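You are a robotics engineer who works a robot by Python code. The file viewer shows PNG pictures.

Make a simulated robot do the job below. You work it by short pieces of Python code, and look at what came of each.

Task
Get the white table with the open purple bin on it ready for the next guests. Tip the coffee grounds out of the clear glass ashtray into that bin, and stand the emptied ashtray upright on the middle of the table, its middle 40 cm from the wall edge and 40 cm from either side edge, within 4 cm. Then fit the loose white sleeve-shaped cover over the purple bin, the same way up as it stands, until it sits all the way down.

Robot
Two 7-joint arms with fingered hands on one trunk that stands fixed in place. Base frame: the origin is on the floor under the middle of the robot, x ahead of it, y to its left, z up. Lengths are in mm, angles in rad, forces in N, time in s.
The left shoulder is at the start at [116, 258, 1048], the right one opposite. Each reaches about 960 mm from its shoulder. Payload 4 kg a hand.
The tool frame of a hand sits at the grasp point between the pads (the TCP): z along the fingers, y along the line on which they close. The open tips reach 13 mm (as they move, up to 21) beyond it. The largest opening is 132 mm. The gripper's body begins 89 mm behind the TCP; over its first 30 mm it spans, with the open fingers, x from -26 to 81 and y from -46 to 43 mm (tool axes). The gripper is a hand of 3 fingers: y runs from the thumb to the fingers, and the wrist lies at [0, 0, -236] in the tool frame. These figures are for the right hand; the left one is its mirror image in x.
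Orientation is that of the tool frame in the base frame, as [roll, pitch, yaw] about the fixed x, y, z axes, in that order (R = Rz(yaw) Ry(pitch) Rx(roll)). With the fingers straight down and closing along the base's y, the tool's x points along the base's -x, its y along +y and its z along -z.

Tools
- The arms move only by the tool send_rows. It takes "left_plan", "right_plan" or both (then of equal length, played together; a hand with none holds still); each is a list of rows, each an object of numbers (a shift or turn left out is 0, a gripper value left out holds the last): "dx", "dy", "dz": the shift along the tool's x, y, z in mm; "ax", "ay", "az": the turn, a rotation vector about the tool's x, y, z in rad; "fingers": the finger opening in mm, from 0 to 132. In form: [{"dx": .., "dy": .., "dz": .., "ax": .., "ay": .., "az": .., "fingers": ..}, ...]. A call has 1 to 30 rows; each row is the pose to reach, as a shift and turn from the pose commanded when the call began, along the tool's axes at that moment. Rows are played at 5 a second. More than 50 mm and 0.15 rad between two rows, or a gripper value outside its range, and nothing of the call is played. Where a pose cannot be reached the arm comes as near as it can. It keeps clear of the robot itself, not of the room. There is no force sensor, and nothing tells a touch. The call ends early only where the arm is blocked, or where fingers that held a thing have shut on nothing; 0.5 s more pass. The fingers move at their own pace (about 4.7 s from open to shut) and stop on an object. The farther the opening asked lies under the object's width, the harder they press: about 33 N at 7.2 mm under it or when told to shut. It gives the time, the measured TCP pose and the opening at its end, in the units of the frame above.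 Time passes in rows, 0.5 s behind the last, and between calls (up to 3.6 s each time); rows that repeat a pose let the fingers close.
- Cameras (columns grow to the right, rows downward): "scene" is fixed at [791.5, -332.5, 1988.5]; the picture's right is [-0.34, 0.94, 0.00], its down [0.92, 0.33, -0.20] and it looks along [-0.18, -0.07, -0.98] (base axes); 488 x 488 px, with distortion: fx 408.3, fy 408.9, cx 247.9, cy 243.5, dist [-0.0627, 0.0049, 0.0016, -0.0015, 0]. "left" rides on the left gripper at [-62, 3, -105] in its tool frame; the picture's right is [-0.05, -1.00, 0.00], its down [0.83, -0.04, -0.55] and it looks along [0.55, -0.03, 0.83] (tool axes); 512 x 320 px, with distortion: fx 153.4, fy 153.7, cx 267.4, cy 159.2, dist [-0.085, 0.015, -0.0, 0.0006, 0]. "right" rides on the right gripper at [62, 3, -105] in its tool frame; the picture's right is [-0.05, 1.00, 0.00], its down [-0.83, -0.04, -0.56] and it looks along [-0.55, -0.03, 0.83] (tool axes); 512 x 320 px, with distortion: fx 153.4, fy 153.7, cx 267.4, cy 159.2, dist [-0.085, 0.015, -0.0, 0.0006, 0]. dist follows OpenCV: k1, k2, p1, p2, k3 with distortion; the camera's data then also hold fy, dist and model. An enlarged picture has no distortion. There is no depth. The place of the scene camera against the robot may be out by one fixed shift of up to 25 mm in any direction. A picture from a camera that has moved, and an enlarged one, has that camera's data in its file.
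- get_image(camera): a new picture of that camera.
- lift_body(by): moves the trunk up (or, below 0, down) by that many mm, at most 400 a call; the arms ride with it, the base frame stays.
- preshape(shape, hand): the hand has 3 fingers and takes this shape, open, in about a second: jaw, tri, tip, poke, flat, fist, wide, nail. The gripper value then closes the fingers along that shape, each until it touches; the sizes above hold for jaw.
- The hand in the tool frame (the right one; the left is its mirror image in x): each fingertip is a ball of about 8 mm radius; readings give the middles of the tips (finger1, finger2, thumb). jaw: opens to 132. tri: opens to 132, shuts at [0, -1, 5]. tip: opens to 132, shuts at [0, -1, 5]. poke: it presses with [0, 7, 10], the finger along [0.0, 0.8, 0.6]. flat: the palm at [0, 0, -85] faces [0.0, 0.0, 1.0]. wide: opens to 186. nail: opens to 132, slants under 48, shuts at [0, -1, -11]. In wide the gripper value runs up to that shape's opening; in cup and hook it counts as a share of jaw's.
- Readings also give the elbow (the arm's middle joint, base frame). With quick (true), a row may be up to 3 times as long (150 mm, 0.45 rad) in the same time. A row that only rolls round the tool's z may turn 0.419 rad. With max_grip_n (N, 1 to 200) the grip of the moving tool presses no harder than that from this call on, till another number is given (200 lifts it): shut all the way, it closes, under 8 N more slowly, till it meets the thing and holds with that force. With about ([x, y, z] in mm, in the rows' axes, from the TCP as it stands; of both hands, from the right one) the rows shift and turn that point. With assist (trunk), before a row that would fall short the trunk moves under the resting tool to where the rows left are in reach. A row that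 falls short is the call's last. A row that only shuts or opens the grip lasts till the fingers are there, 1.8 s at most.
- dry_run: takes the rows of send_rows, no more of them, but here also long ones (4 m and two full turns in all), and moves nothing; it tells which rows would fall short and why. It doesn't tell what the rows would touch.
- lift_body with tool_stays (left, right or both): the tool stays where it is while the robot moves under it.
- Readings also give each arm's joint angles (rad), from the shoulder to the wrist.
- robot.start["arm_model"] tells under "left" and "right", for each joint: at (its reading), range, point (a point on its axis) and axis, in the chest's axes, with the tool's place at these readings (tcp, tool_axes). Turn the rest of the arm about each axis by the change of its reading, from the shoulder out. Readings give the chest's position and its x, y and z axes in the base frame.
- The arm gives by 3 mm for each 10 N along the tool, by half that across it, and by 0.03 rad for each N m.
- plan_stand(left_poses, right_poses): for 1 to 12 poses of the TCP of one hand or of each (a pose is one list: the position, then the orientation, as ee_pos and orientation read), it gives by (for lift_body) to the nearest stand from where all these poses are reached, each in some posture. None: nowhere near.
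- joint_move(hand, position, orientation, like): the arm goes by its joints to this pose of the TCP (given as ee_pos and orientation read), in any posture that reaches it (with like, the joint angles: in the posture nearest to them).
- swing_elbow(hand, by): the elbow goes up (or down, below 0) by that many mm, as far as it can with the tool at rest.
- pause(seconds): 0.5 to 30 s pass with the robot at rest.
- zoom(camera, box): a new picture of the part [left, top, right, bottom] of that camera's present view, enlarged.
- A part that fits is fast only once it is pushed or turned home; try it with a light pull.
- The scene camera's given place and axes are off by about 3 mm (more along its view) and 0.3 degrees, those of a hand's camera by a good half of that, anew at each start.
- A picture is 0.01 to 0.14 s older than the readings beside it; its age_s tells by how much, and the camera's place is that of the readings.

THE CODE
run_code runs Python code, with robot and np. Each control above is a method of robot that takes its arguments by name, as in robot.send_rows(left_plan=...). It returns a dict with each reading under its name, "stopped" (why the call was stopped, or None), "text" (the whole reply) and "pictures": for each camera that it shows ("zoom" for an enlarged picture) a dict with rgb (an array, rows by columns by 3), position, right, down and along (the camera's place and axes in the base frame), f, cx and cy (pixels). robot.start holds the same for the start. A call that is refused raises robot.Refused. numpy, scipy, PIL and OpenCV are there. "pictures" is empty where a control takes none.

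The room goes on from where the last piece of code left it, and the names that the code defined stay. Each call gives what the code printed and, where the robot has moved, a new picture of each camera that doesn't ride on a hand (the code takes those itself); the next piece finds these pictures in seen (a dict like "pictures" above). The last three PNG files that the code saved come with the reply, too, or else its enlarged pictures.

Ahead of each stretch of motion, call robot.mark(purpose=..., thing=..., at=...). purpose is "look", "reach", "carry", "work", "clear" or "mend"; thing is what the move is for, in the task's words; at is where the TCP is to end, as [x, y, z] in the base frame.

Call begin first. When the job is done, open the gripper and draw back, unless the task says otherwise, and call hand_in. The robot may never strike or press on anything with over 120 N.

Request:
begin()

```text
The code runs in /workdir/runs/start0.
clock: 0.0
left_ee_pos: [487.8, -42.0, 1179.6]
left_orientation: [3.141, -0.002, -3.14]
left_opening: 131.6
left_shape: jaw
left_fingertips: [[-12.0, 74.4, 5.2], [11.7, 73.9, 5.4], [-0.1, -75.6, 4.0]]
left_joint angles: [2.529, 0.159, -1.438, 1.173, -1.045, 1.991, -0.4]
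left_elbow: [386.4, 280.6, 1252.0]
right_ee_pos: [354.8, -497.2, 1240.6]
right_orientation: [3.14, -0.003, -3.139]
right_opening: 131.8
right_shape: jaw
right_fingertips: [[11.9, 74.2, 5.0], [-10.9, 74.1, 5.7], [-0.1, -75.7, 4.2]]
right_joint angles: [0.805, 2.485, -0.164, 1.473, -0.744, 2.014, 1.358]
right_elbow: [23.2, -469.1, 1299.8]
trunk travel left (down, up): [-103.0, 358.0]
chest position: [82.5, -2.1, 1060.0]
chest axes: [[0.9457, 0.001, -0.325], [-0.0004, 1.0, 0.0018], [0.325, -0.0016, 0.9457]]
at 0 s; pictures: scene
```

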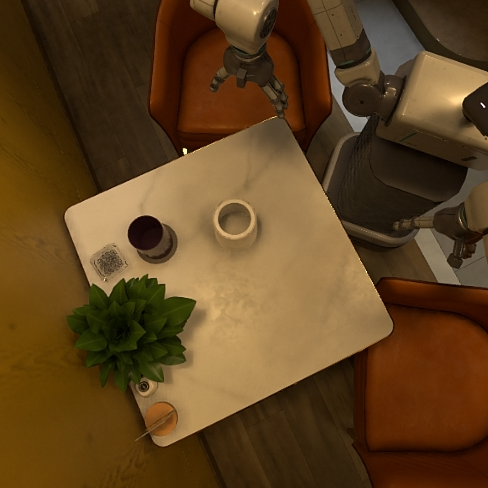

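```python
import cv2, PIL.Image as I
print(robot.start.keys())
print(robot.start['text'])
print(robot.start['arm_model'])
def save(p,name,scale=1):
    im=I.fromarray(p['rgb'])
    if scale!=1: im=im.resize((int(im.width*scale),int(im.height*scale)),I.LANCZOS)
    im.save(name)
r=robot.get_image(camera='scene'); S0=r['pictures']['scene']
print({k:v for k,v in S0.items() if k!='rgb'})
r=robot.zoom(camera='scene',box=[70,190,190,310]); Z1=r['pictures']['zoom'];print(Z1['rgb'].shape,{k:v for k,v in Z1.items() if k!='rgb'})
save(Z1,'z1.png')
r=robot.zoom(camera='scene',box=[190,180,280,270]); Z2=r['pictures']['zoom']
save(Z2,'z2.png')
r=robot.zoom(camera='scene',box=[40,80,420,460]); Z3=r['pictures']['zoom']
save(Z3,'z3.png')
```

```text
dict_keys(['stopped', 'text', 'clock', 'left_ee_pos', 'left_orientation', 'left_opening', 'left_shape', 'left_fingertips', 'left_joint angles', 'left_elbow', 'right_ee_pos', 'right_orientation', 'right_opening', 'right_shape', 'right_fingertips', 'right_joint angles', 'right_elbow', 'trunk travel left (down, up)', 'chest position', 'chest axes', 'pictures', 'arm_model'])
clock: 0.0
left_ee_pos: [487.8, -42.0, 1179.6]
left_orientation: [3.141, -0.002, -3.14]
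left_opening: 131.6
left_shape: jaw
left_fingertips: [[-12.0, 74.4, 5.2], [11.7, 73.9, 5.4], [-0.1, -75.6, 4.0]]
left_joint angles: [2.529, 0.159, -1.438, 1.173, -1.045, 1.991, -0.4]
left_elbow: [386.4, 280.6, 1252.0]
right_ee_pos: [354.8, -497.2, 1240.6]
right_orientation: [3.14, -0.003, -3.139]
right_opening: 131.8
right_shape: jaw
right_fingertips: [[11.9, 74.2, 5.0], [-10.9, 74.1, 5.7], [-0.1, -75.7, 4.2]]
right_joint angles: [0.805, 2.485, -0.164, 1.473, -0.744, 2.014, 1.358]
right_elbow: [23.2, -469.1, 1299.8]
trunk travel left (down, up): [-103.0, 358.0]
chest position: [82.5, -2.1, 1060.0]
chest axes: [[0.9457, 0.001, -0.325], [-0.0004, 1.0, 0.0018], [0.325, -0.0016, 0.9457]]
{'left': {'at': [2.52916, 0.15952, -1.43885, 1.17269, -1.04528, 1.99072, -0.39881], 'range': [[-1.15192, 2.96706], [-0.40143, 2.56563], [-2.56563, 2.56563], [0.03491, 2.51327], [-2.86234, 2.86234], [-2.00713, 2.00713], [-3.00197, 3.00197]], 'point': [[35.4, 186.5, -0.5], [35.4, 260.1, -0.6], [92.9, 276.4, 81.9], [226.5, 283.5, 281.0], [267.1, 200.1, 362.1], [261.5, -38.0, 470.1], [279.6, -38.1, 418.1]], 'axis': [[-0.0006, -1.0, 0.0017], [-0.8207, 0.0014, 0.5714], [-0.5642, -0.1599, -0.81], [0.8254, -0.1313, -0.5491], [-0.2017, 0.8398, -0.504], [0.8702, 0.3898, 0.3012], [-0.3281, 0.0026, 0.9446]], 'slides': [False, False, False, False, False, False, False], 'tcp': [339.1, -38.6, 246.8], 'tool_axes': [[-0.9446, -0.0016, -0.3281], [-0.0007, 1.0, -0.003], [0.3281, -0.0026, -0.9446]]}, 'right': {'at': [0.80477, 2.485, -0.16458, 1.47288, -0.74299, 2.01428, 1.35804], 'range': [[-1.15192, 2.96706], [-0.40143, 2.56563], [-2.56563, 2.56563], [0.03491, 2.51327], [-2.86234, 2.86234], [-2.00713, 2.00713], [-3.00197, 3.00197]], 'point': [[35.2, -182.8, 0.1], [35.1, -256.3, 0.3], [-23.3, -318.4, 56.1], [-135.9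, -467.3, 206.6], [-73.6, -508.4, 304.7], [115.0, -492.3, 485.1], [133.0, -492.5, 433.2]], 'axis': [[-0.0006, -1.0, 0.0017], [-0.6902, -0.0008, -0.7236], [-0.5735, -0.6091, 0.5478], [-0.3221, 0.7825, 0.5329], [0.6935, -0.1882, 0.6955], [0.1987, 0.9778, 0.0664], [0.3279, -0.0025, -0.9447]], 'slides': [False, False, False, False, False, False, False], 'tcp': [192.5, -492.9, 261.9], 'tool_axes': [[-0.9447, -0.0016, -0.3279], [-0.0007, 1.0, -0.0029], [0.3279, -0.0025, -0.9447]]}}
{'position': array([ 791.5, -332.5, 1988.5]), 'right': array([-0.3392,  0.9407,  0.    ]), 'down': array([ 0.9226,  0.3326, -0.1954]), 'along': array([-0.1838, -0.0663, -0.9807]), 'f': 408.3, 'cx': 247.9, 'cy': 243.5, 'fy': 408.9, 'dist': array([-0.0627,  0.0049,  0.0016, -0.0015,  0.    ]), 'model': 'radial', 'age_s': 0.046}
(488, 488, 3) {'position': array([ 791.5, -332.5, 1988.5]), 'right': array([-0.3392,  0.9407,  0.    ]), 'down': array([ 0.9226,  0.3326, -0.1954]), 'along': array([-0.1838, -0.0663, -0.9807]), 'f': 1633.0, 'cx': 719.5, 'cy': 218.2, 'age_s': 0.046}
at 0 s; pictures: z1.png, z2.png, z3.png
```

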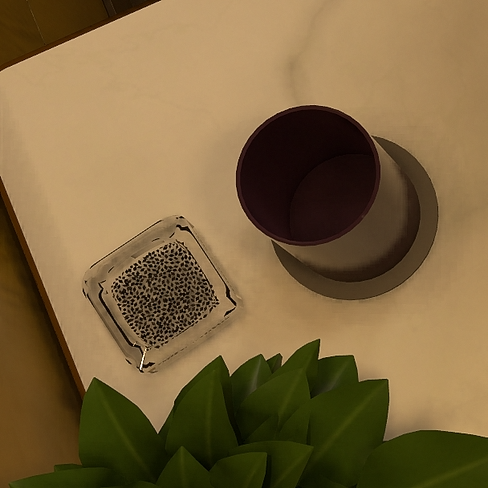

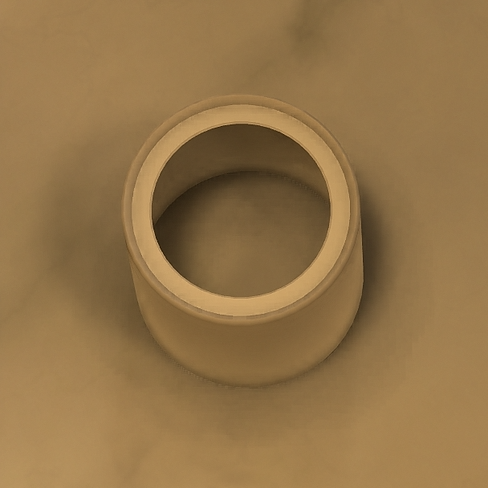

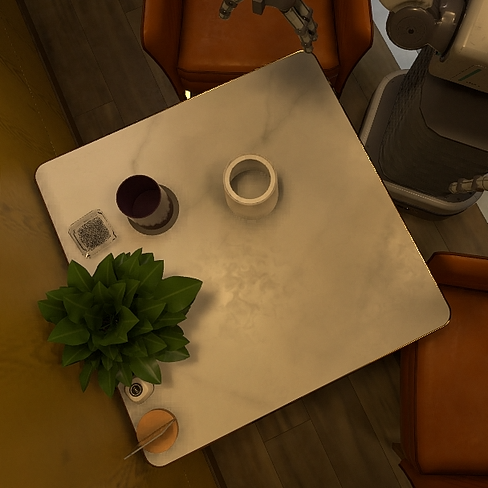

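```python
r=robot.get_image(camera='left'); L0=r['pictures']['left']; save(L0,'l0.png',2)
r=robot.get_image(camera='right'); R0=r['pictures']['right']; save(R0,'r0.png',2)
for p in (L0,R0): print({k:v for k,v in p.items() if k!='rgb'})
save(S0,'s0.png',2)
```

```text
{'position': array([ 548.3,  -39.7, 1283.8]), 'right': array([ 0.0529, -0.9986, -0.0012]), 'down': array([-0.8295, -0.0446,  0.5568]), 'along': array([-0.556 , -0.0284, -0.8307]), 'f': 153.4, 'cx': 267.4, 'cy': 159.2, 'fy': 153.7, 'dist': array([-0.085 ,  0.015 , -0.    ,  0.0006,  0.    ]), 'model': 'radial', 'age_s': 0.039}
{'position': array([ 293.6, -493.5, 1345.2]), 'right': array([0.0493, 0.9988, 0.001 ]), 'down': array([ 0.8321, -0.0417,  0.553 ]), 'along': array([ 0.5524, -0.0264, -0.8331]), 'f': 153.4, 'cx': 267.4, 'cy': 159.2, 'fy': 153.7, 'dist': array([-0.085 ,  0.015 , -0.    ,  0.0006,  0.    ]), 'model': 'radial', 'age_s': 0.036}
at 0 s; pictures: l0.png, r0.png, s0.png
```

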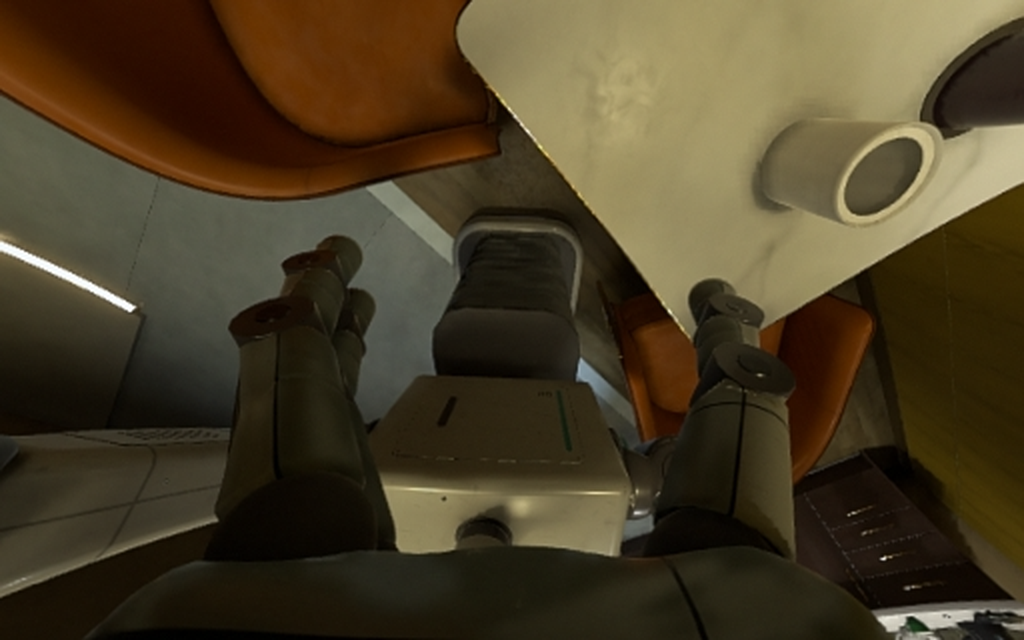

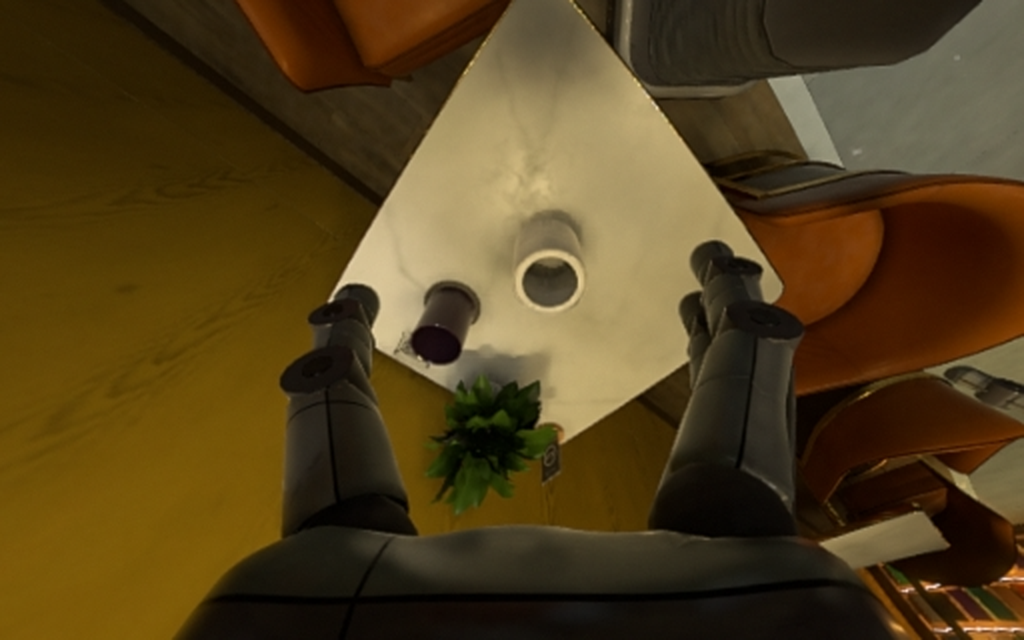

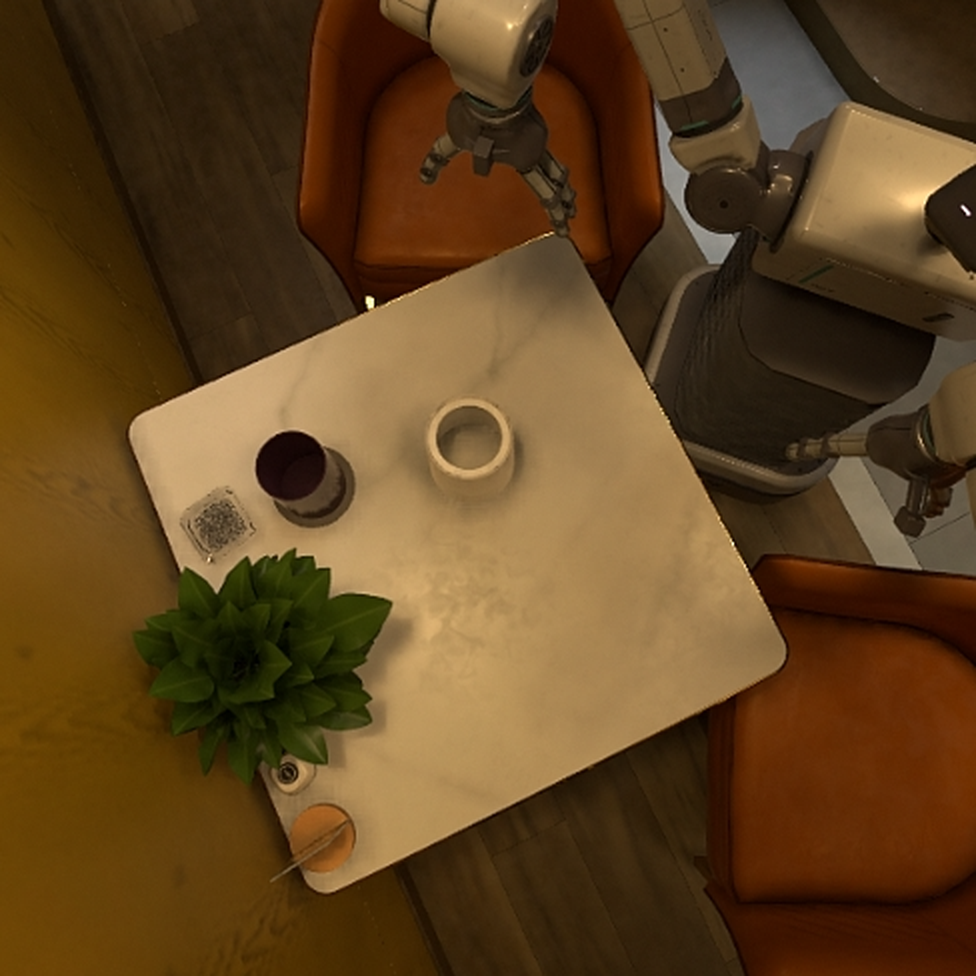

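```python
from scipy.spatial.transform import Rotation as Rot
from scipy.optimize import least_squares
def Kof(p): return np.array([[p['f'],0,p['cx']],[0,p.get('fy',p['f']),p['cy']],[0,0,1.]])
def Dof(p): return np.array(p['dist'],float) if 'dist' in p and p['dist'] is not None else np.zeros(5)
def Rc(p): return np.array([p['right'],p['down'],p['along']],float)
def ray(p,u,v):
    n=cv2.undistortPointsIter(np.array([[[u,v]]],float),Kof(p),Dof(p),None,None,(cv2.TERM_CRITERIA_COUNT|cv2.TERM_CRITERIA_EPS,100,1e-9))[0,0]
    d=Rc(p).T@np.array([n[0],n[1],1.]); return np.array(p['position'],float),d/np.linalg.norm(d)
def onz(p,u,v,z):
    o,d=ray(p,u,v); return o+d*(z-o[2])/d[2]
def proj(p,X):
    X=np.atleast_2d(np.array(X,float)); c=(X-p['position'])@Rc(p).T
    uv,_=cv2.projectPoints(c.reshape(-1,1,3),np.zeros(3),np.zeros(3),Kof(p),Dof(p)); return uv.reshape(-1,2)
def tri(obs):
    A=np.zeros((3,3));b=np.zeros(3);rs=[]
    for p,u,v in obs:
        o,d=ray(p,u,v);M=np.eye(3)-np.outer(d,d);A+=M;b+=M@o;rs.append((o,M))
    X=np.linalg.solve(A,b); return X,[float(np.linalg.norm(M@(X-o))) for o,M in rs]
def zoom(cam,box,name=None,scale=1):
    p=robot.zoom(camera=cam,box=box)['pictures']['zoom']
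    if name: save(p,name,scale)
    return p
np.set_printoptions(precision=1,suppress=True)
RZ1=zoom('right',[185,125,265,195],'a.png',2); print(RZ1['rgb'].shape)
RZ2=zoom('right',[235,95,315,165],'b.png',2)
LZ1=zoom('left',[365,0,512,125],'c.png',2)
print(tri([(S0,235,218.7),(R0,274.7,140),(L0,444,88)]))
print(tri([(S0,145.3,232.7),(R0,218,172)]))
```

```text
(320, 512, 3)
(array([ 527. , -474.8,  895.1]), [12.342339325072517, 9.443265122549885, 8.312713189580572])
(array([ 650.7, -694.8,  880.8]), [7.470439924251141, 7.470439924250984])
at 0 s; pictures: a.png, b.png, c.png
```

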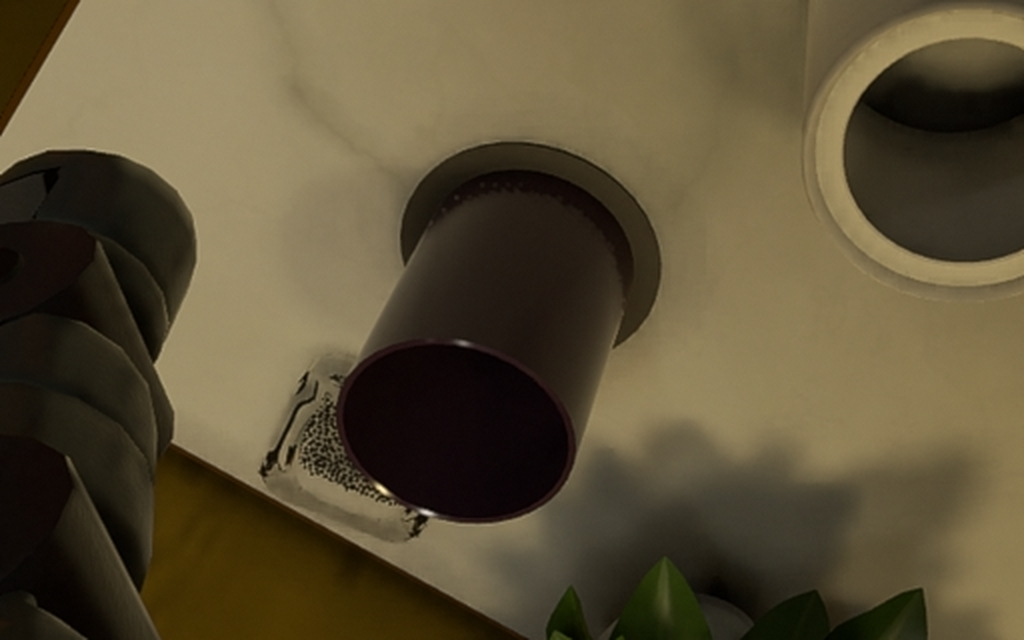

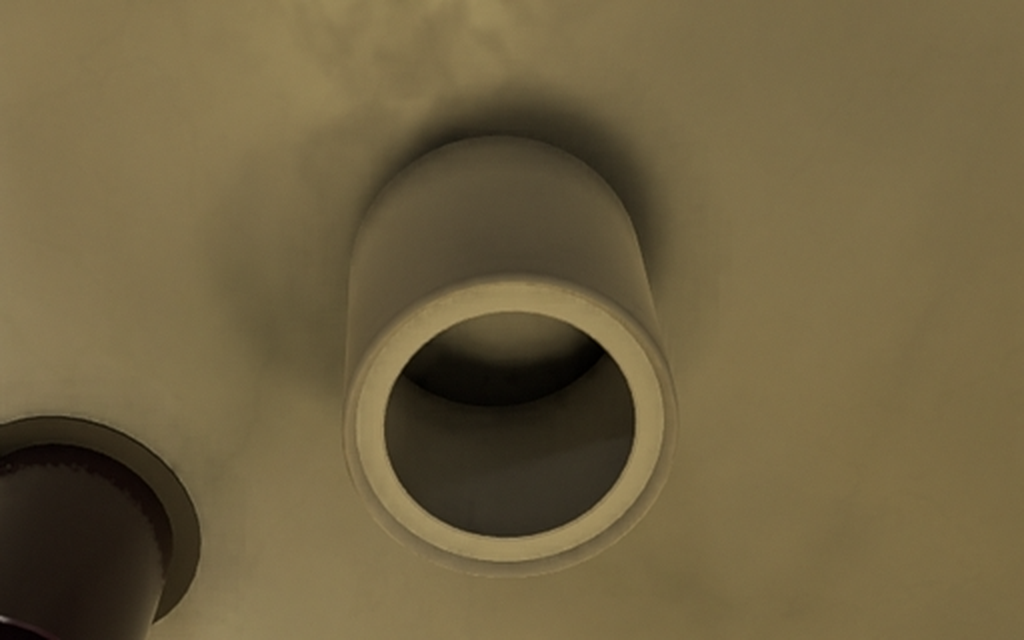

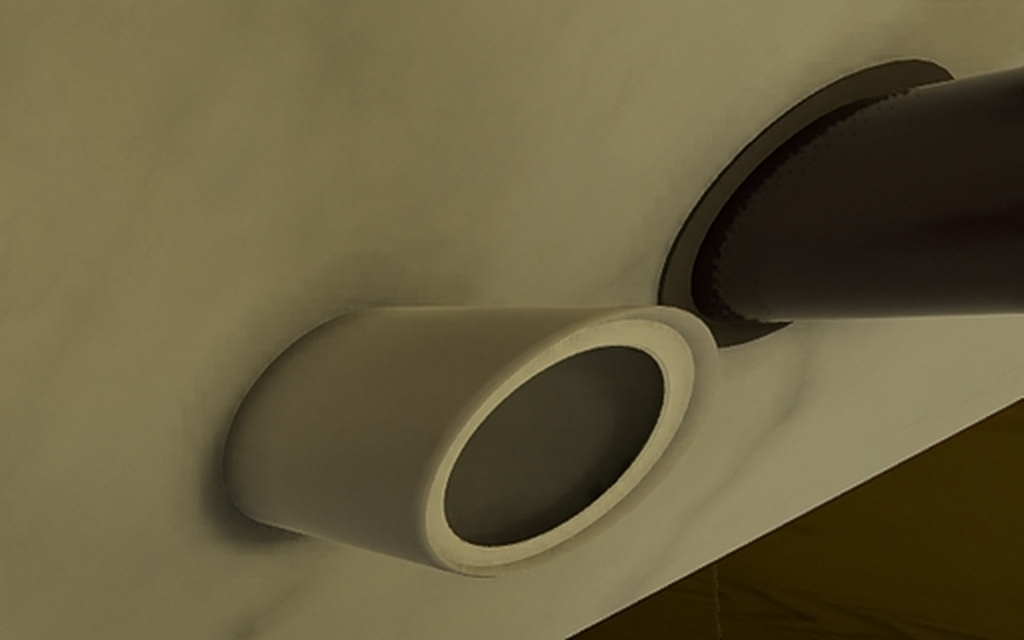

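```python
SA=zoom('scene',[80,232,140,292],'a.png',2)
SB=zoom('scene',[113,198,193,278],'b.png',2)
SC=zoom('scene',[195,185,275,265],'c.png',2)
for p in (SA,SB,SC,RZ1,RZ2,LZ1): print(p['f'],p['cx'],p['cy'],p['position'],p['along']*100)
```

```text
3256.8 1351.2 96.1 [ 791.5 -332.5 1988.5] [-18.4  -6.6 -98.1]
2462.6 819.0 277.9 [ 791.5 -332.5 1988.5] [-18.4  -6.6 -98.1]
2486.4 322.6 357.0 [ 791.5 -332.5 1988.5] [-18.4  -6.6 -98.1]
682.2 450.1 156.1 [ 293.6 -493.5 1345.2] [ 55.2  -2.6 -83.3]
687.5 220.9 293.8 [ 293.6 -493.5 1345.2] [ 55.2  -2.6 -83.3]
338.9 -152.2 398.1 [ 548.3  -39.7 1283.8] [-55.6  -2.8 -83.1]
at 0 s; pictures: a.png, b.png, c.png
```

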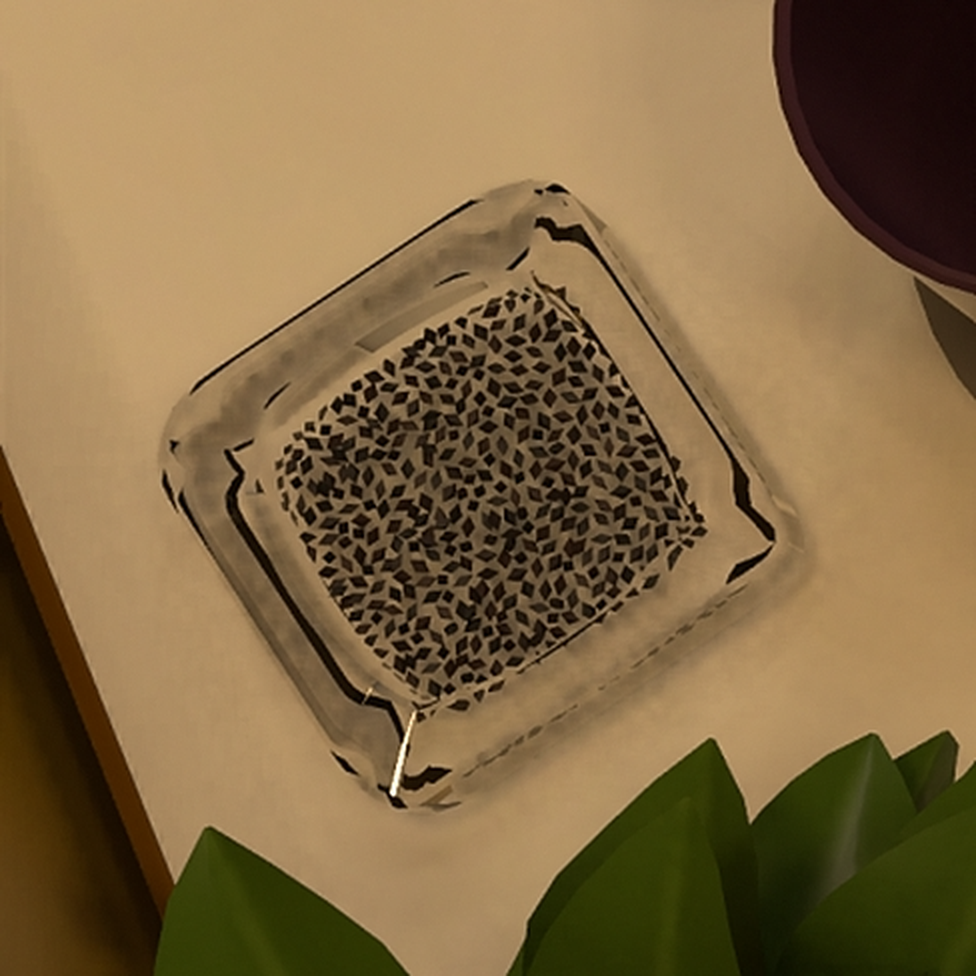

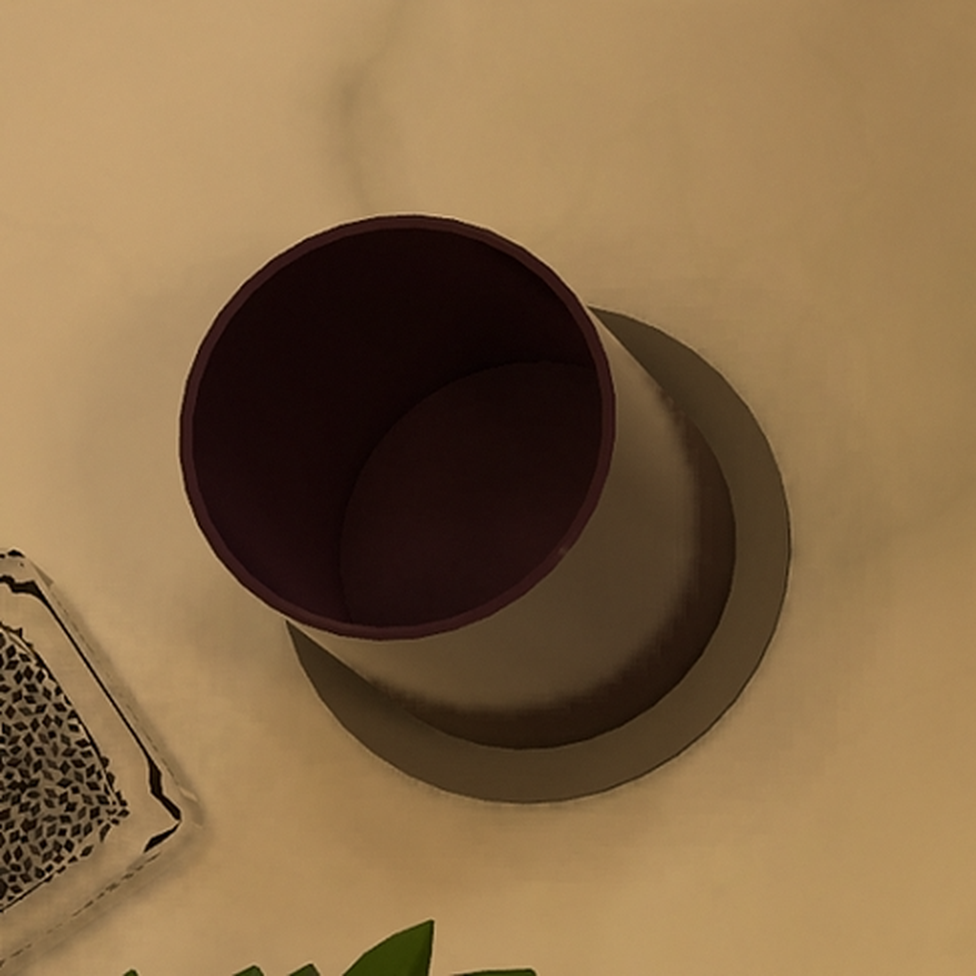

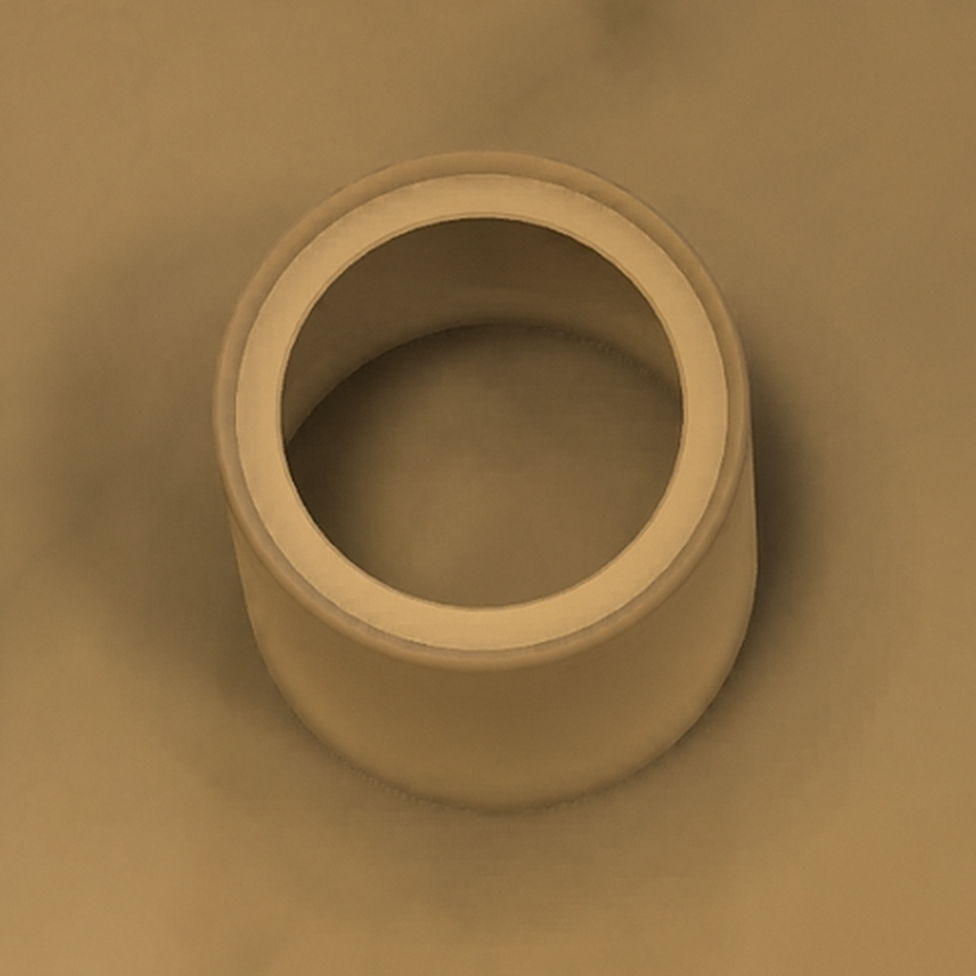

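```python
def h(pts): return (np.array(pts,float)+.5)/2-.5
camof={}
PIC=dict(S0=(S0,'s'),SA=(SA,'s'),SB=(SB,'s'),SC=(SC,'s'),Z3=(Z3,'s'),Z1=(Z1,'s'),R0=(R0,'r'),RZ1=(RZ1,'r'),RZ2=(RZ2,'r'),L0=(L0,'l'),LZ1=(LZ1,'l'))
OBS=[
('ci','SC',h([(281,415),(483,217),(684,415),(483,607)])),('ci','RZ2',h([(385,425),(510,311),(636,420),(512,537)])),('ci','LZ1',h([(444,510),(490,546),(665,390),(618,346),(520,385)])),
('cb','SC',h([(500,810),(757,550),(680,740),(330,755)])),('cb','RZ2',h([(500,135),(400,175),(610,190)])),('cb','LZ1',h([(224,465),(260,375),(240,510)])),
('bt','SB',h([(180,435),(400,214),(616,410),(390,640)])),('bt','RZ1',h([(338,410),(440,340),(577,440),(475,522)])),
('bp','SB',h([(790,540),(530,802),(620,315),(330,705),(720,720)])),('bp','RZ1',h([(401,235),(515,141),(661,265),(620,343)])),('bp','LZ1',h([(658,300),(910,60),(760,135),(720,348)])),
('bb','SB',h([(736,540),(530,748),(680,685)])),('bb','RZ1',h([(520,170),(634,270),(440,205)])),('bb','LZ1',h([(692,290),(780,145)])),
('eA','S0',h([(610,305),(700,480),(770,610)])),('eA','R0',h([(590,20),(650,100),(720,190)])),('eA','L0',h([(500,100),(600,225),(670,312)])),
('eB','S0',h([(480,262),(370,311),(200,386)])),('eB','R0',h([(490,30),(430,130),(350,262)])),('eB','LZ1',h([(570,636),(1020,400)])),
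('eC','SA',h([(2,452),(172,885)])),('eC','RZ1',h([(180,445),(520,635)])),('eC','S0',h([(285,835)])),
('eD','S0',h([(400,862),(700,712)])),('eD','R0',h([(580,432),(680,370)])),
]
names=['zt','cx','cy','cz','cri','cro','bx','by','bz','br','brb','bpr','tx','ty','tth','tw','td','s0','s1','s2','sr0','sr1','sr2','r0','r1','r2','rr0','rr1','rr2','l0','l1','l2','lr0','lr1','lr2']
P0=dict.fromkeys(names,0.);P0.update(zt=750,cx=527,cy=-475,cz=890,cri=45,cro=62,bx=650,by=-695,bz=885,br=50,brb=50,bpr=63,tx=700,ty=-450,tth=-0.8,tw=800,td=800)
def corr(p,c,P):
    q=dict(p); q['position']=p['position']+np.array([P[c+str(i)] for i in range(3)])
    Rr=Rot.from_rotvec([P[c+'r'+str(i)]/1000 for i in range(3)]).as_matrix()
    for k in('right','down','along'): q[k]=Rr@p[k]
    return q
def geom(k,P):
    if k=='ci': return 'c',P['cx'],P['cy'],P['cz'],P['cri']
    if k=='cb': return 'c',P['cx'],P['cy'],P['zt'],P['cro']
    if k=='bt': return 'c',P['bx'],P['by'],P['bz'],P['br']
    if k=='bp': return 'c',P['bx'],P['by'],P['zt']+1,P['bpr']
    if k=='bb': return 'c',P['bx'],P['by'],P['zt']+2,P['brb']
    u=np.array([np.cos(P['tth']),np.sin(P['tth'])]); v=np.array([-u[1],u[0]]); c=np.array([P['tx'],P['ty']])
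    n,d={'eC':(u,P['td']/2),'eA':(-u,P['td']/2),'eD':(v,P['tw']/2),'eB':(-v,P['tw']/2)}[k]
    return 'l',n,n@c+d,P['zt'],None
def rays(p,uv):
    n=cv2.undistortPointsIter(np.array(uv,float).reshape(-1,1,2),Kof(p),Dof(p),None,None,(3,100,1e-9)).reshape(-1,2)
    d=np.c_[n,np.ones(len(n))]@Rc(p); return d/np.linalg.norm(d,axis=1)[:,None]
def onzs(p,uv,z):
    d=rays(p,uv);o=p['position'];return o+d*((z-o[2])/d[:,2])[:,None]
def resid(x,detail=False):
    P=dict(zip(names,x));out=[]
    for k,pn,uv in OBS:
        p=corr(*PIC[pn],P);g=geom(k,P);X=onzs(p,uv,g[3])
        e=np.hypot(X[:,0]-g[1],X[:,1]-g[2])-g[4] if g[0]=='c' else X[:,:2]@g[1]-g[2]
        if detail: print(k,pn,len(e),'mean %.2f sd %.2f'%(e.mean(),e.std()))
        w=(1/2.5 if pn in('S0','R0','L0') else 1/.5)*min(1,np.sqrt(6/len(e)))
        out+=list(e*w)
    out+=[P['s%d'%i]/15 for i in range(3)]+[P['sr%d'%i]/4 for i in range(3)]
    for c in 'rl': out+=[P[c+'%d'%i]/1.5 for i in range(3)]+[P[c+'r%d'%i]/3 for i in range(3)]
    return np.array(out)
sol=least_squares(resid,[P0[n] for n in names],loss='soft_l1');P=dict(zip(names,sol.x));resid(sol.x,True)
sd=np.sqrt(np.diag(np.linalg.inv(sol.jac.T@sol.jac)))
for n,s in zip(names,sd): print(n,round(P[n],3),'+-',round(s,2))
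```

```text
ci SC 4 mean -0.08 sd 0.05
ci RZ2 4 mean 0.05 sd 0.27
ci LZ1 5 mean 0.06 sd 0.24
cb SC 4 mean 0.14 sd 0.54
cb RZ2 3 mean -0.52 sd 0.59
cb LZ1 3 mean 0.29 sd 0.34
bt SB 4 mean 0.18 sd 0.11
bt RZ1 4 mean -0.29 sd 0.49
bp SB 5 mean -0.24 sd 0.32
bp RZ1 4 mean 0.11 sd 0.36
bp LZ1 4 mean 0.13 sd 0.30
bb SB 3 mean 0.34 sd 0.31
bb RZ1 3 mean -0.15 sd 0.50
bb LZ1 2 mean -0.56 sd 0.47
eA S0 3 mean -0.17 sd 1.97
eA R0 3 mean -1.75 sd 2.07
eA L0 3 mean 1.75 sd 1.87
eB S0 3 mean 1.88 sd 0.91
eB R0 3 mean 3.44 sd 3.61
eB LZ1 2 mean -0.18 sd 0.03
eC SA 2 mean 0.10 sd 0.08
eC RZ1 2 mean -0.27 sd 0.45
eC S0 1 mean 1.51 sd 0.00
eD S0 2 mean -0.11 sd 0.52
eD R0 2 mean 0.99 sd 4.71
zt 750.939 +- 4.14
cx 524.192 +- 1.55
cy -477.371 +- 1.98
cz 896.899 +- 3.17
cri 45.795 +- 0.29
cro 65.912 +- 0.46
bx 644.734 +- 2.1
by -694.802 +- 3.09
bz 895.767 +- 3.48
br 49.493 +- 0.39
brb 51.234 +- 0.41
bpr 65.332 +- 0.43
tx 649.335 +- 2.38
ty -468.259 +- 2.33
tth -0.784 +- 0.0
tw 785.496 +- 4.74
td 786.518 +- 4.77
s0 -6.154 +- 3.72
s1 -12.646 +- 3.25
s2 1.034 +- 4.74
sr0 0.234 +- 2.47
sr1 2.429 +- 2.47
sr2 -0.409 +- 2.52
r0 -0.384 +- 1.37
r1 0.706 +- 1.64
r2 1.661 +- 2.15
rr0 2.989 +- 2.34
rr1 -0.541 +- 1.92
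rr2 0.994 +- 2.44
l0 0.448 +- 1.38
l1 -0.582 +- 1.58
l2 -1.696 +- 2.18
lr0 -0.76 +- 2.36
lr1 2.769 +- 2.24
lr2 0.8 +- 2.2
at 0 s; pictures: none, as the robot has not moved
```

```python
RZ3=zoom('right',[185,150,245,195],'a.png',2)
RZ4=zoom('right',[190,165,310,265],'b.png',2)
SP=zoom('scene',[55,255,205,405],'c.png',2)
PIC.update(RZ3=(RZ3,'r'),RZ4=(RZ4,'r'),SP=(SP,'s'))
def C(n): return corr(*PIC[n],P)
for z in (751,765,780):
    print(z,onzs(C('SA'),h([(160,440),(550,175),(790,535),(405,810),(480,495)]),z))
```

```text
751 [[ 761.6 -872.4  751. ]
 [ 688.4 -822.7  751. ]
 [ 737.6 -751.1  751. ]
 [ 811.  -799.3  751. ]
 [ 750.6 -810.2  751. ]]
765 [[ 761.9 -866.5  765. ]
 [ 689.5 -817.3  765. ]
 [ 738.1 -746.6  765. ]
 [ 810.7 -794.1  765. ]
 [ 751.  -804.9  765. ]]
780 [[ 762.2 -860.1  780. ]
 [ 690.7 -811.5  780. ]
 [ 738.7 -741.6  780. ]
 [ 810.4 -788.6  780. ]
 [ 751.4 -799.3  780. ]]
at 0 s; pictures: a.png, b.png, c.png
```

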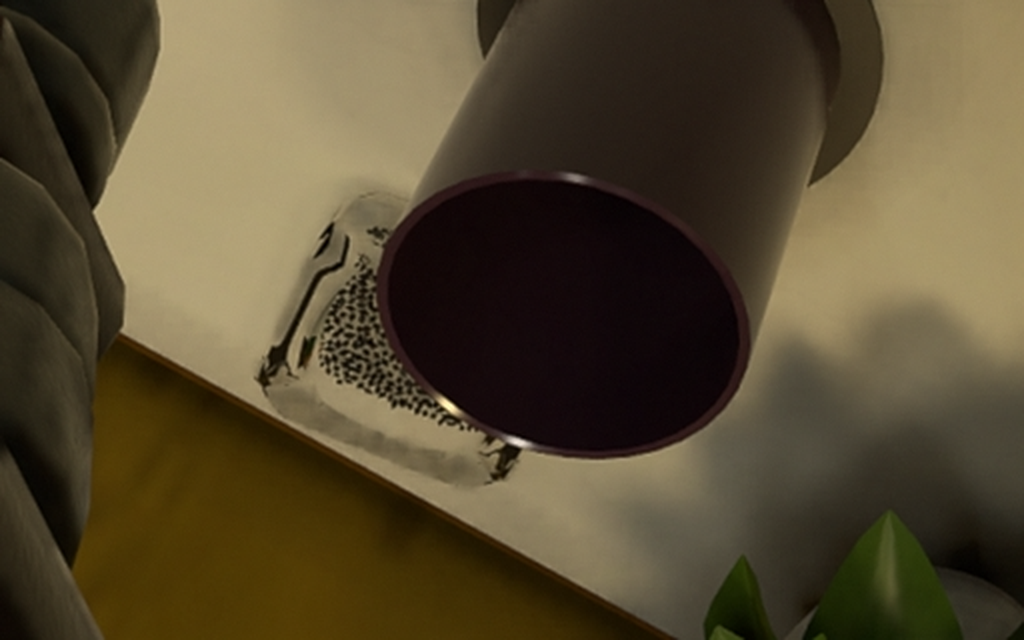

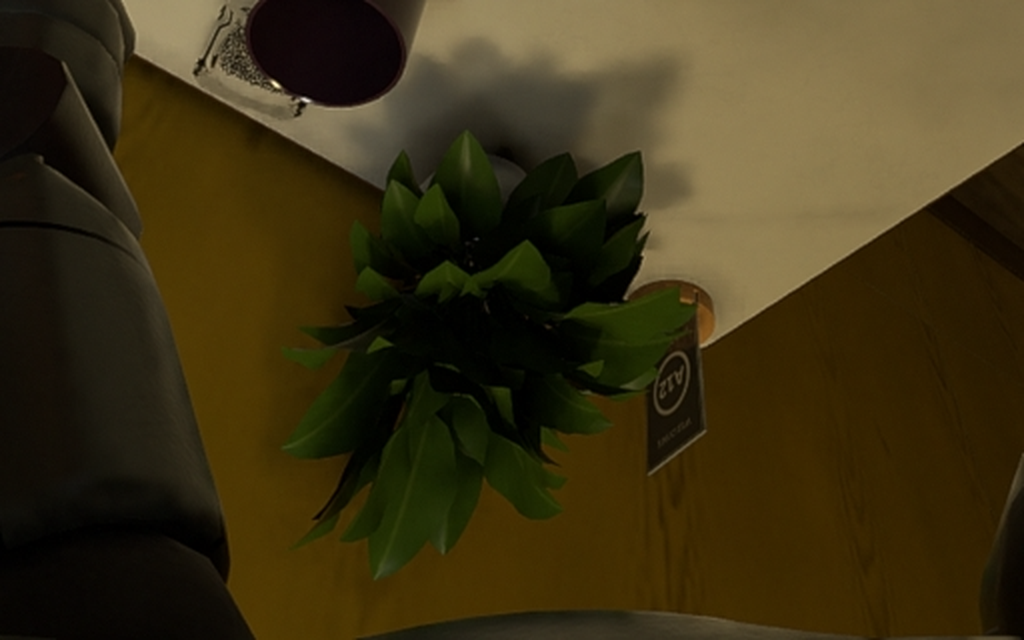

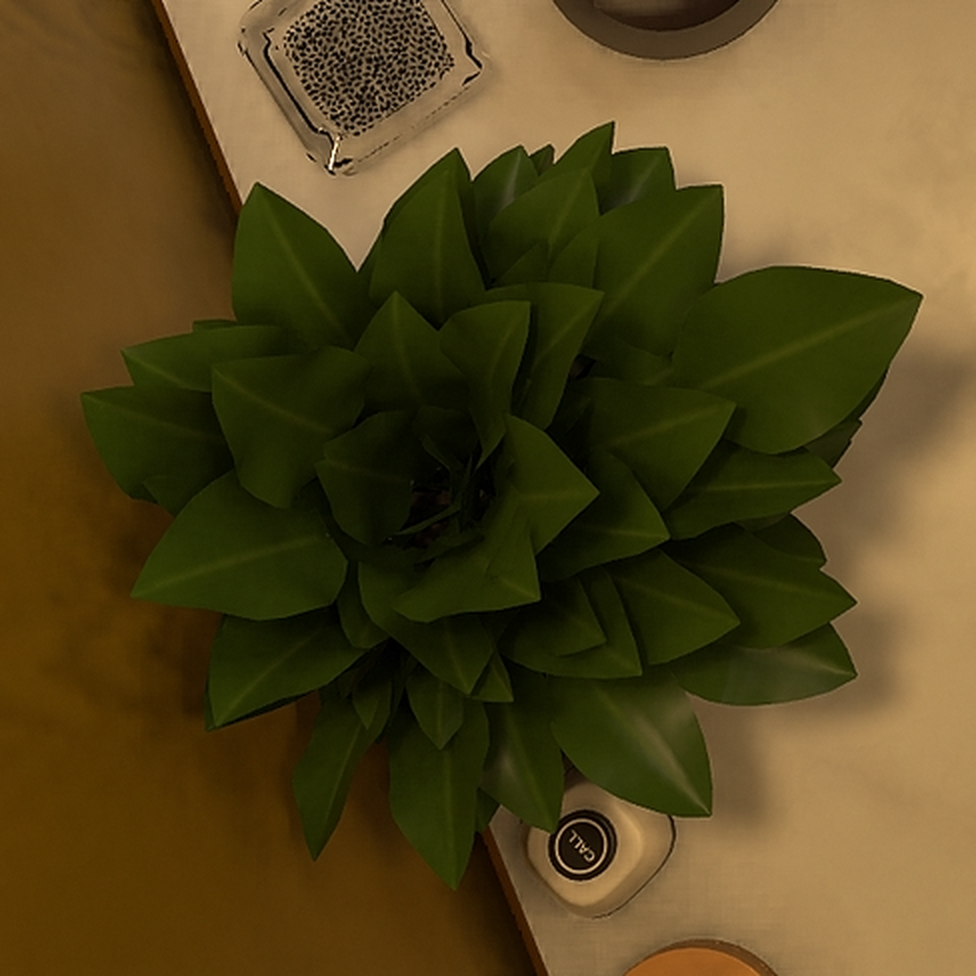

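```python
def T2(a,pa,b,pb): 
    return tri([(C(a),*h(pa)),(C(b),*h(pb))])
print(T2('SA',(165,445),'RZ3',(260,388)))
print(T2('SA',(398,803),'RZ3',(500,482)))
print(T2('SA',(282,470),'RZ3',(323,372)))
spt=[(257,183),(457,149),(520,147),(552,146),(612,123),(590,168),(667,148),(722,186),(922,296),(395,290),(528,303),(602,292),(122,351),(81,394),(213,368),(735,404),(195,322)]
rzt=[(403,150),(467,130),(570,153),(641,152),(393,180),(437,183),(355,221),(355,285),(282,350),(298,328),(282,448),(292,548),(377,578),(447,261),(526,240),(605,200),(341,540),(695,305)]
u=np.array([np.cos(P['tth']),np.sin(P['tth'])]); v=np.array([-u[1],u[0]]); tc=np.array([P['tx'],P['ty']])
def tuv(X): X=np.array(X,float); return np.stack([(X[...,:2]-tc)@u,(X[...,:2]-tc)@v],-1)
for a in spt:
    for b in rzt:
        X,e=T2('SP',a,'RZ4',b)
        if e[0]<1.3 and X[2]>760: print(a,b,X,round(e[0],1),tuv(X))
print('ash',tuv([750,-803]),'bin',tuv([P['bx'],P['by']]),'cover',tuv([P['cx'],P['cy']]),'shoulder',tuv([116,-258]))
```

```text
(array([ 762.5, -861.3,  776.1]), [0.7679954593999148, 0.767995459400002])
(array([ 809.9, -790.1,  777.2]), [1.2706296409241657, 1.2706296409241267])
(array([ 759.4, -839.7,  772.5]), [0.4577153801656683, 0.4577153801658429])
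(257, 183) (282, 350) [ 818.9 -739.6  987.5] 0.1 [311.7 -72.3]
(520, 147) (393, 180) [ 770.2 -678.9  889.2] 0.4 [234.3 -63.7]
(552, 146) (403, 150) [ 764.7 -674.3  865.4] 0.7 [227.2 -64.4]
(612, 123) (437, 183) [ 748.3 -639.5  914.4] 0.0 [191.  -51.3]
(612, 123) (447, 261) [ 750.4 -622.8  976.8] 0.4 [180.7 -38. ]
(590, 168) (437, 183) [ 768.5 -646.   895.2] 0.1 [209.9 -41.7]
(590, 168) (447, 261) [ 769.5 -628.3  961.4] 0.3 [198.  -28.4]
(667, 148) (467, 130) [ 748.6 -626.4  864.4] 0.0 [181.9 -41.9]
(722, 186) (526, 240) [ 758.2 -577.1  956.4] 0.1 [153.9  -0.1]
(528, 303) (437, 183) [ 832.  -665.9  834.8] 0.5 [268.9 -10.9]
(528, 303) (447, 261) [ 828.8 -644.6  913.3] 0.9 [251.6   1.9]
(602, 292) (467, 130) [ 817.7 -647.1  791.3] 0.5 [245.4  -7.7]
(122, 351) (282, 448) [ 892.7 -751.7 1010.9] 0.4 [372.5 -28.8]
(122, 351) (292, 548) [ 885.5 -723.7 1077. ] 0.9 [347.6 -14.1]
(213, 368) (341, 540) [ 880.2 -692.5 1075.6] 0.5 [321.8   4.3]
(195, 322) (298, 328) [ 881.2 -763.2  927.2] 0.8 [372.5 -45. ]
ash [ 307.7 -165.9] bin [ 156.8 -163.6] cover [-82.2 -94.8] shoulder [-526.1 -227.9]
at 0 s; pictures: none, as the robot has not moved
```

```python
def Rpy(o): return Rot.from_euler('xyz',o).as_matrix()
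def rpy(R): return Rot.from_matrix(R).as_euler('xyz')
def rv(a): return Rot.from_rotvec(a).as_matrix()
def pose(p,R): return [float(x) for x in list(p)+list(rpy(R))]
ez=np.array([0,0,1.])
def Rgrasp(yaw,tilt,side=0):
    n1=np.array([np.cos(yaw),np.sin(yaw),0]); x=n1*np.cos(tilt)+ez*np.sin(tilt); z=n1*np.sin(tilt)-ez*np.cos(tilt)
    return rv(n1*side)@np.c_[x,np.cross(z,x),z]
d2r=np.pi/180
for t in (0,5,10,15,20,25,30,40):
    r=robot.plan_stand(right_poses=[pose([750,-801,768],Rgrasp(-34*d2r,t*d2r))]); print(t,r['text'])
print(r.keys())
```

```text
0 by: None
5 by: None
10 by: None
15 by: None
20 by: None
25 by: None
30 by: -100.0
40 by: -100.0
dict_keys(['stopped', 'text', 'by', 'pictures'])
at 0 s; pictures: scene
```

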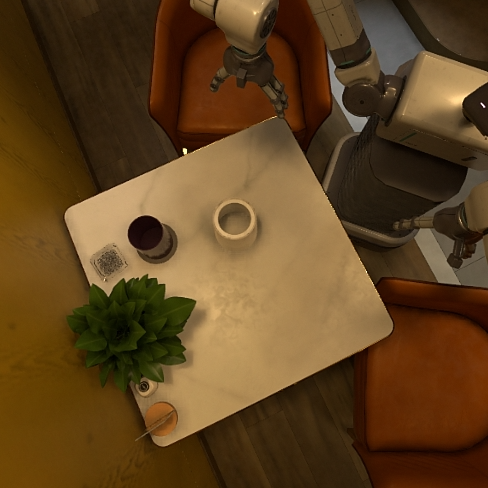

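```python
def bright(p,name,g=0.6,scale=2,marks=None):
    a=(255*(p['rgb']/255.)**g).astype(np.uint8); a=cv2.resize(a,None,fx=scale,fy=scale,interpolation=cv2.INTER_CUBIC)
    if marks:
        for X,col,closed in marks:
            uv=((proj(p,X)+.5)*scale-.5)
            if closed is None:
                for q in uv: cv2.circle(a,(int(round(q[0])),int(round(q[1]))),3,col,-1)
            else: cv2.polylines(a,[np.round(uv*16).astype(np.int32)],closed,col,1,cv2.LINE_AA,4)
    I.fromarray(a).save(name)
SH=zoom('scene',[180,0,310,130]);SL=zoom('scene',[378,170,488,280]);SW=zoom('scene',[180,0,488,308])
st=robot.start
def tool(r,side): return np.array(r[side+'_ee_pos']),Rpy(r[side+'_orientation'])
def handmarks(r,side):
    p,R=tool(r,side); W=lambda L:p+np.array(L,float)@R.T
    return [(W(r[side+'_fingertips']),(255,0,0),None),(W([[0,0,z] for z in (0,-89,-138,-181,-236)]),(0,255,0),None),(W([[62 if side=='right' else -62,3,-105]]),(0,255,255),None)]
bright(corr(SH,'s',P),'a.png',marks=handmarks(st,'right'));bright(corr(SL,'s',P),'b.png',marks=handmarks(st,'left'));bright(SW,'c.png')
```

```text
at 0 s; pictures: a.png, b.png, c.png
```

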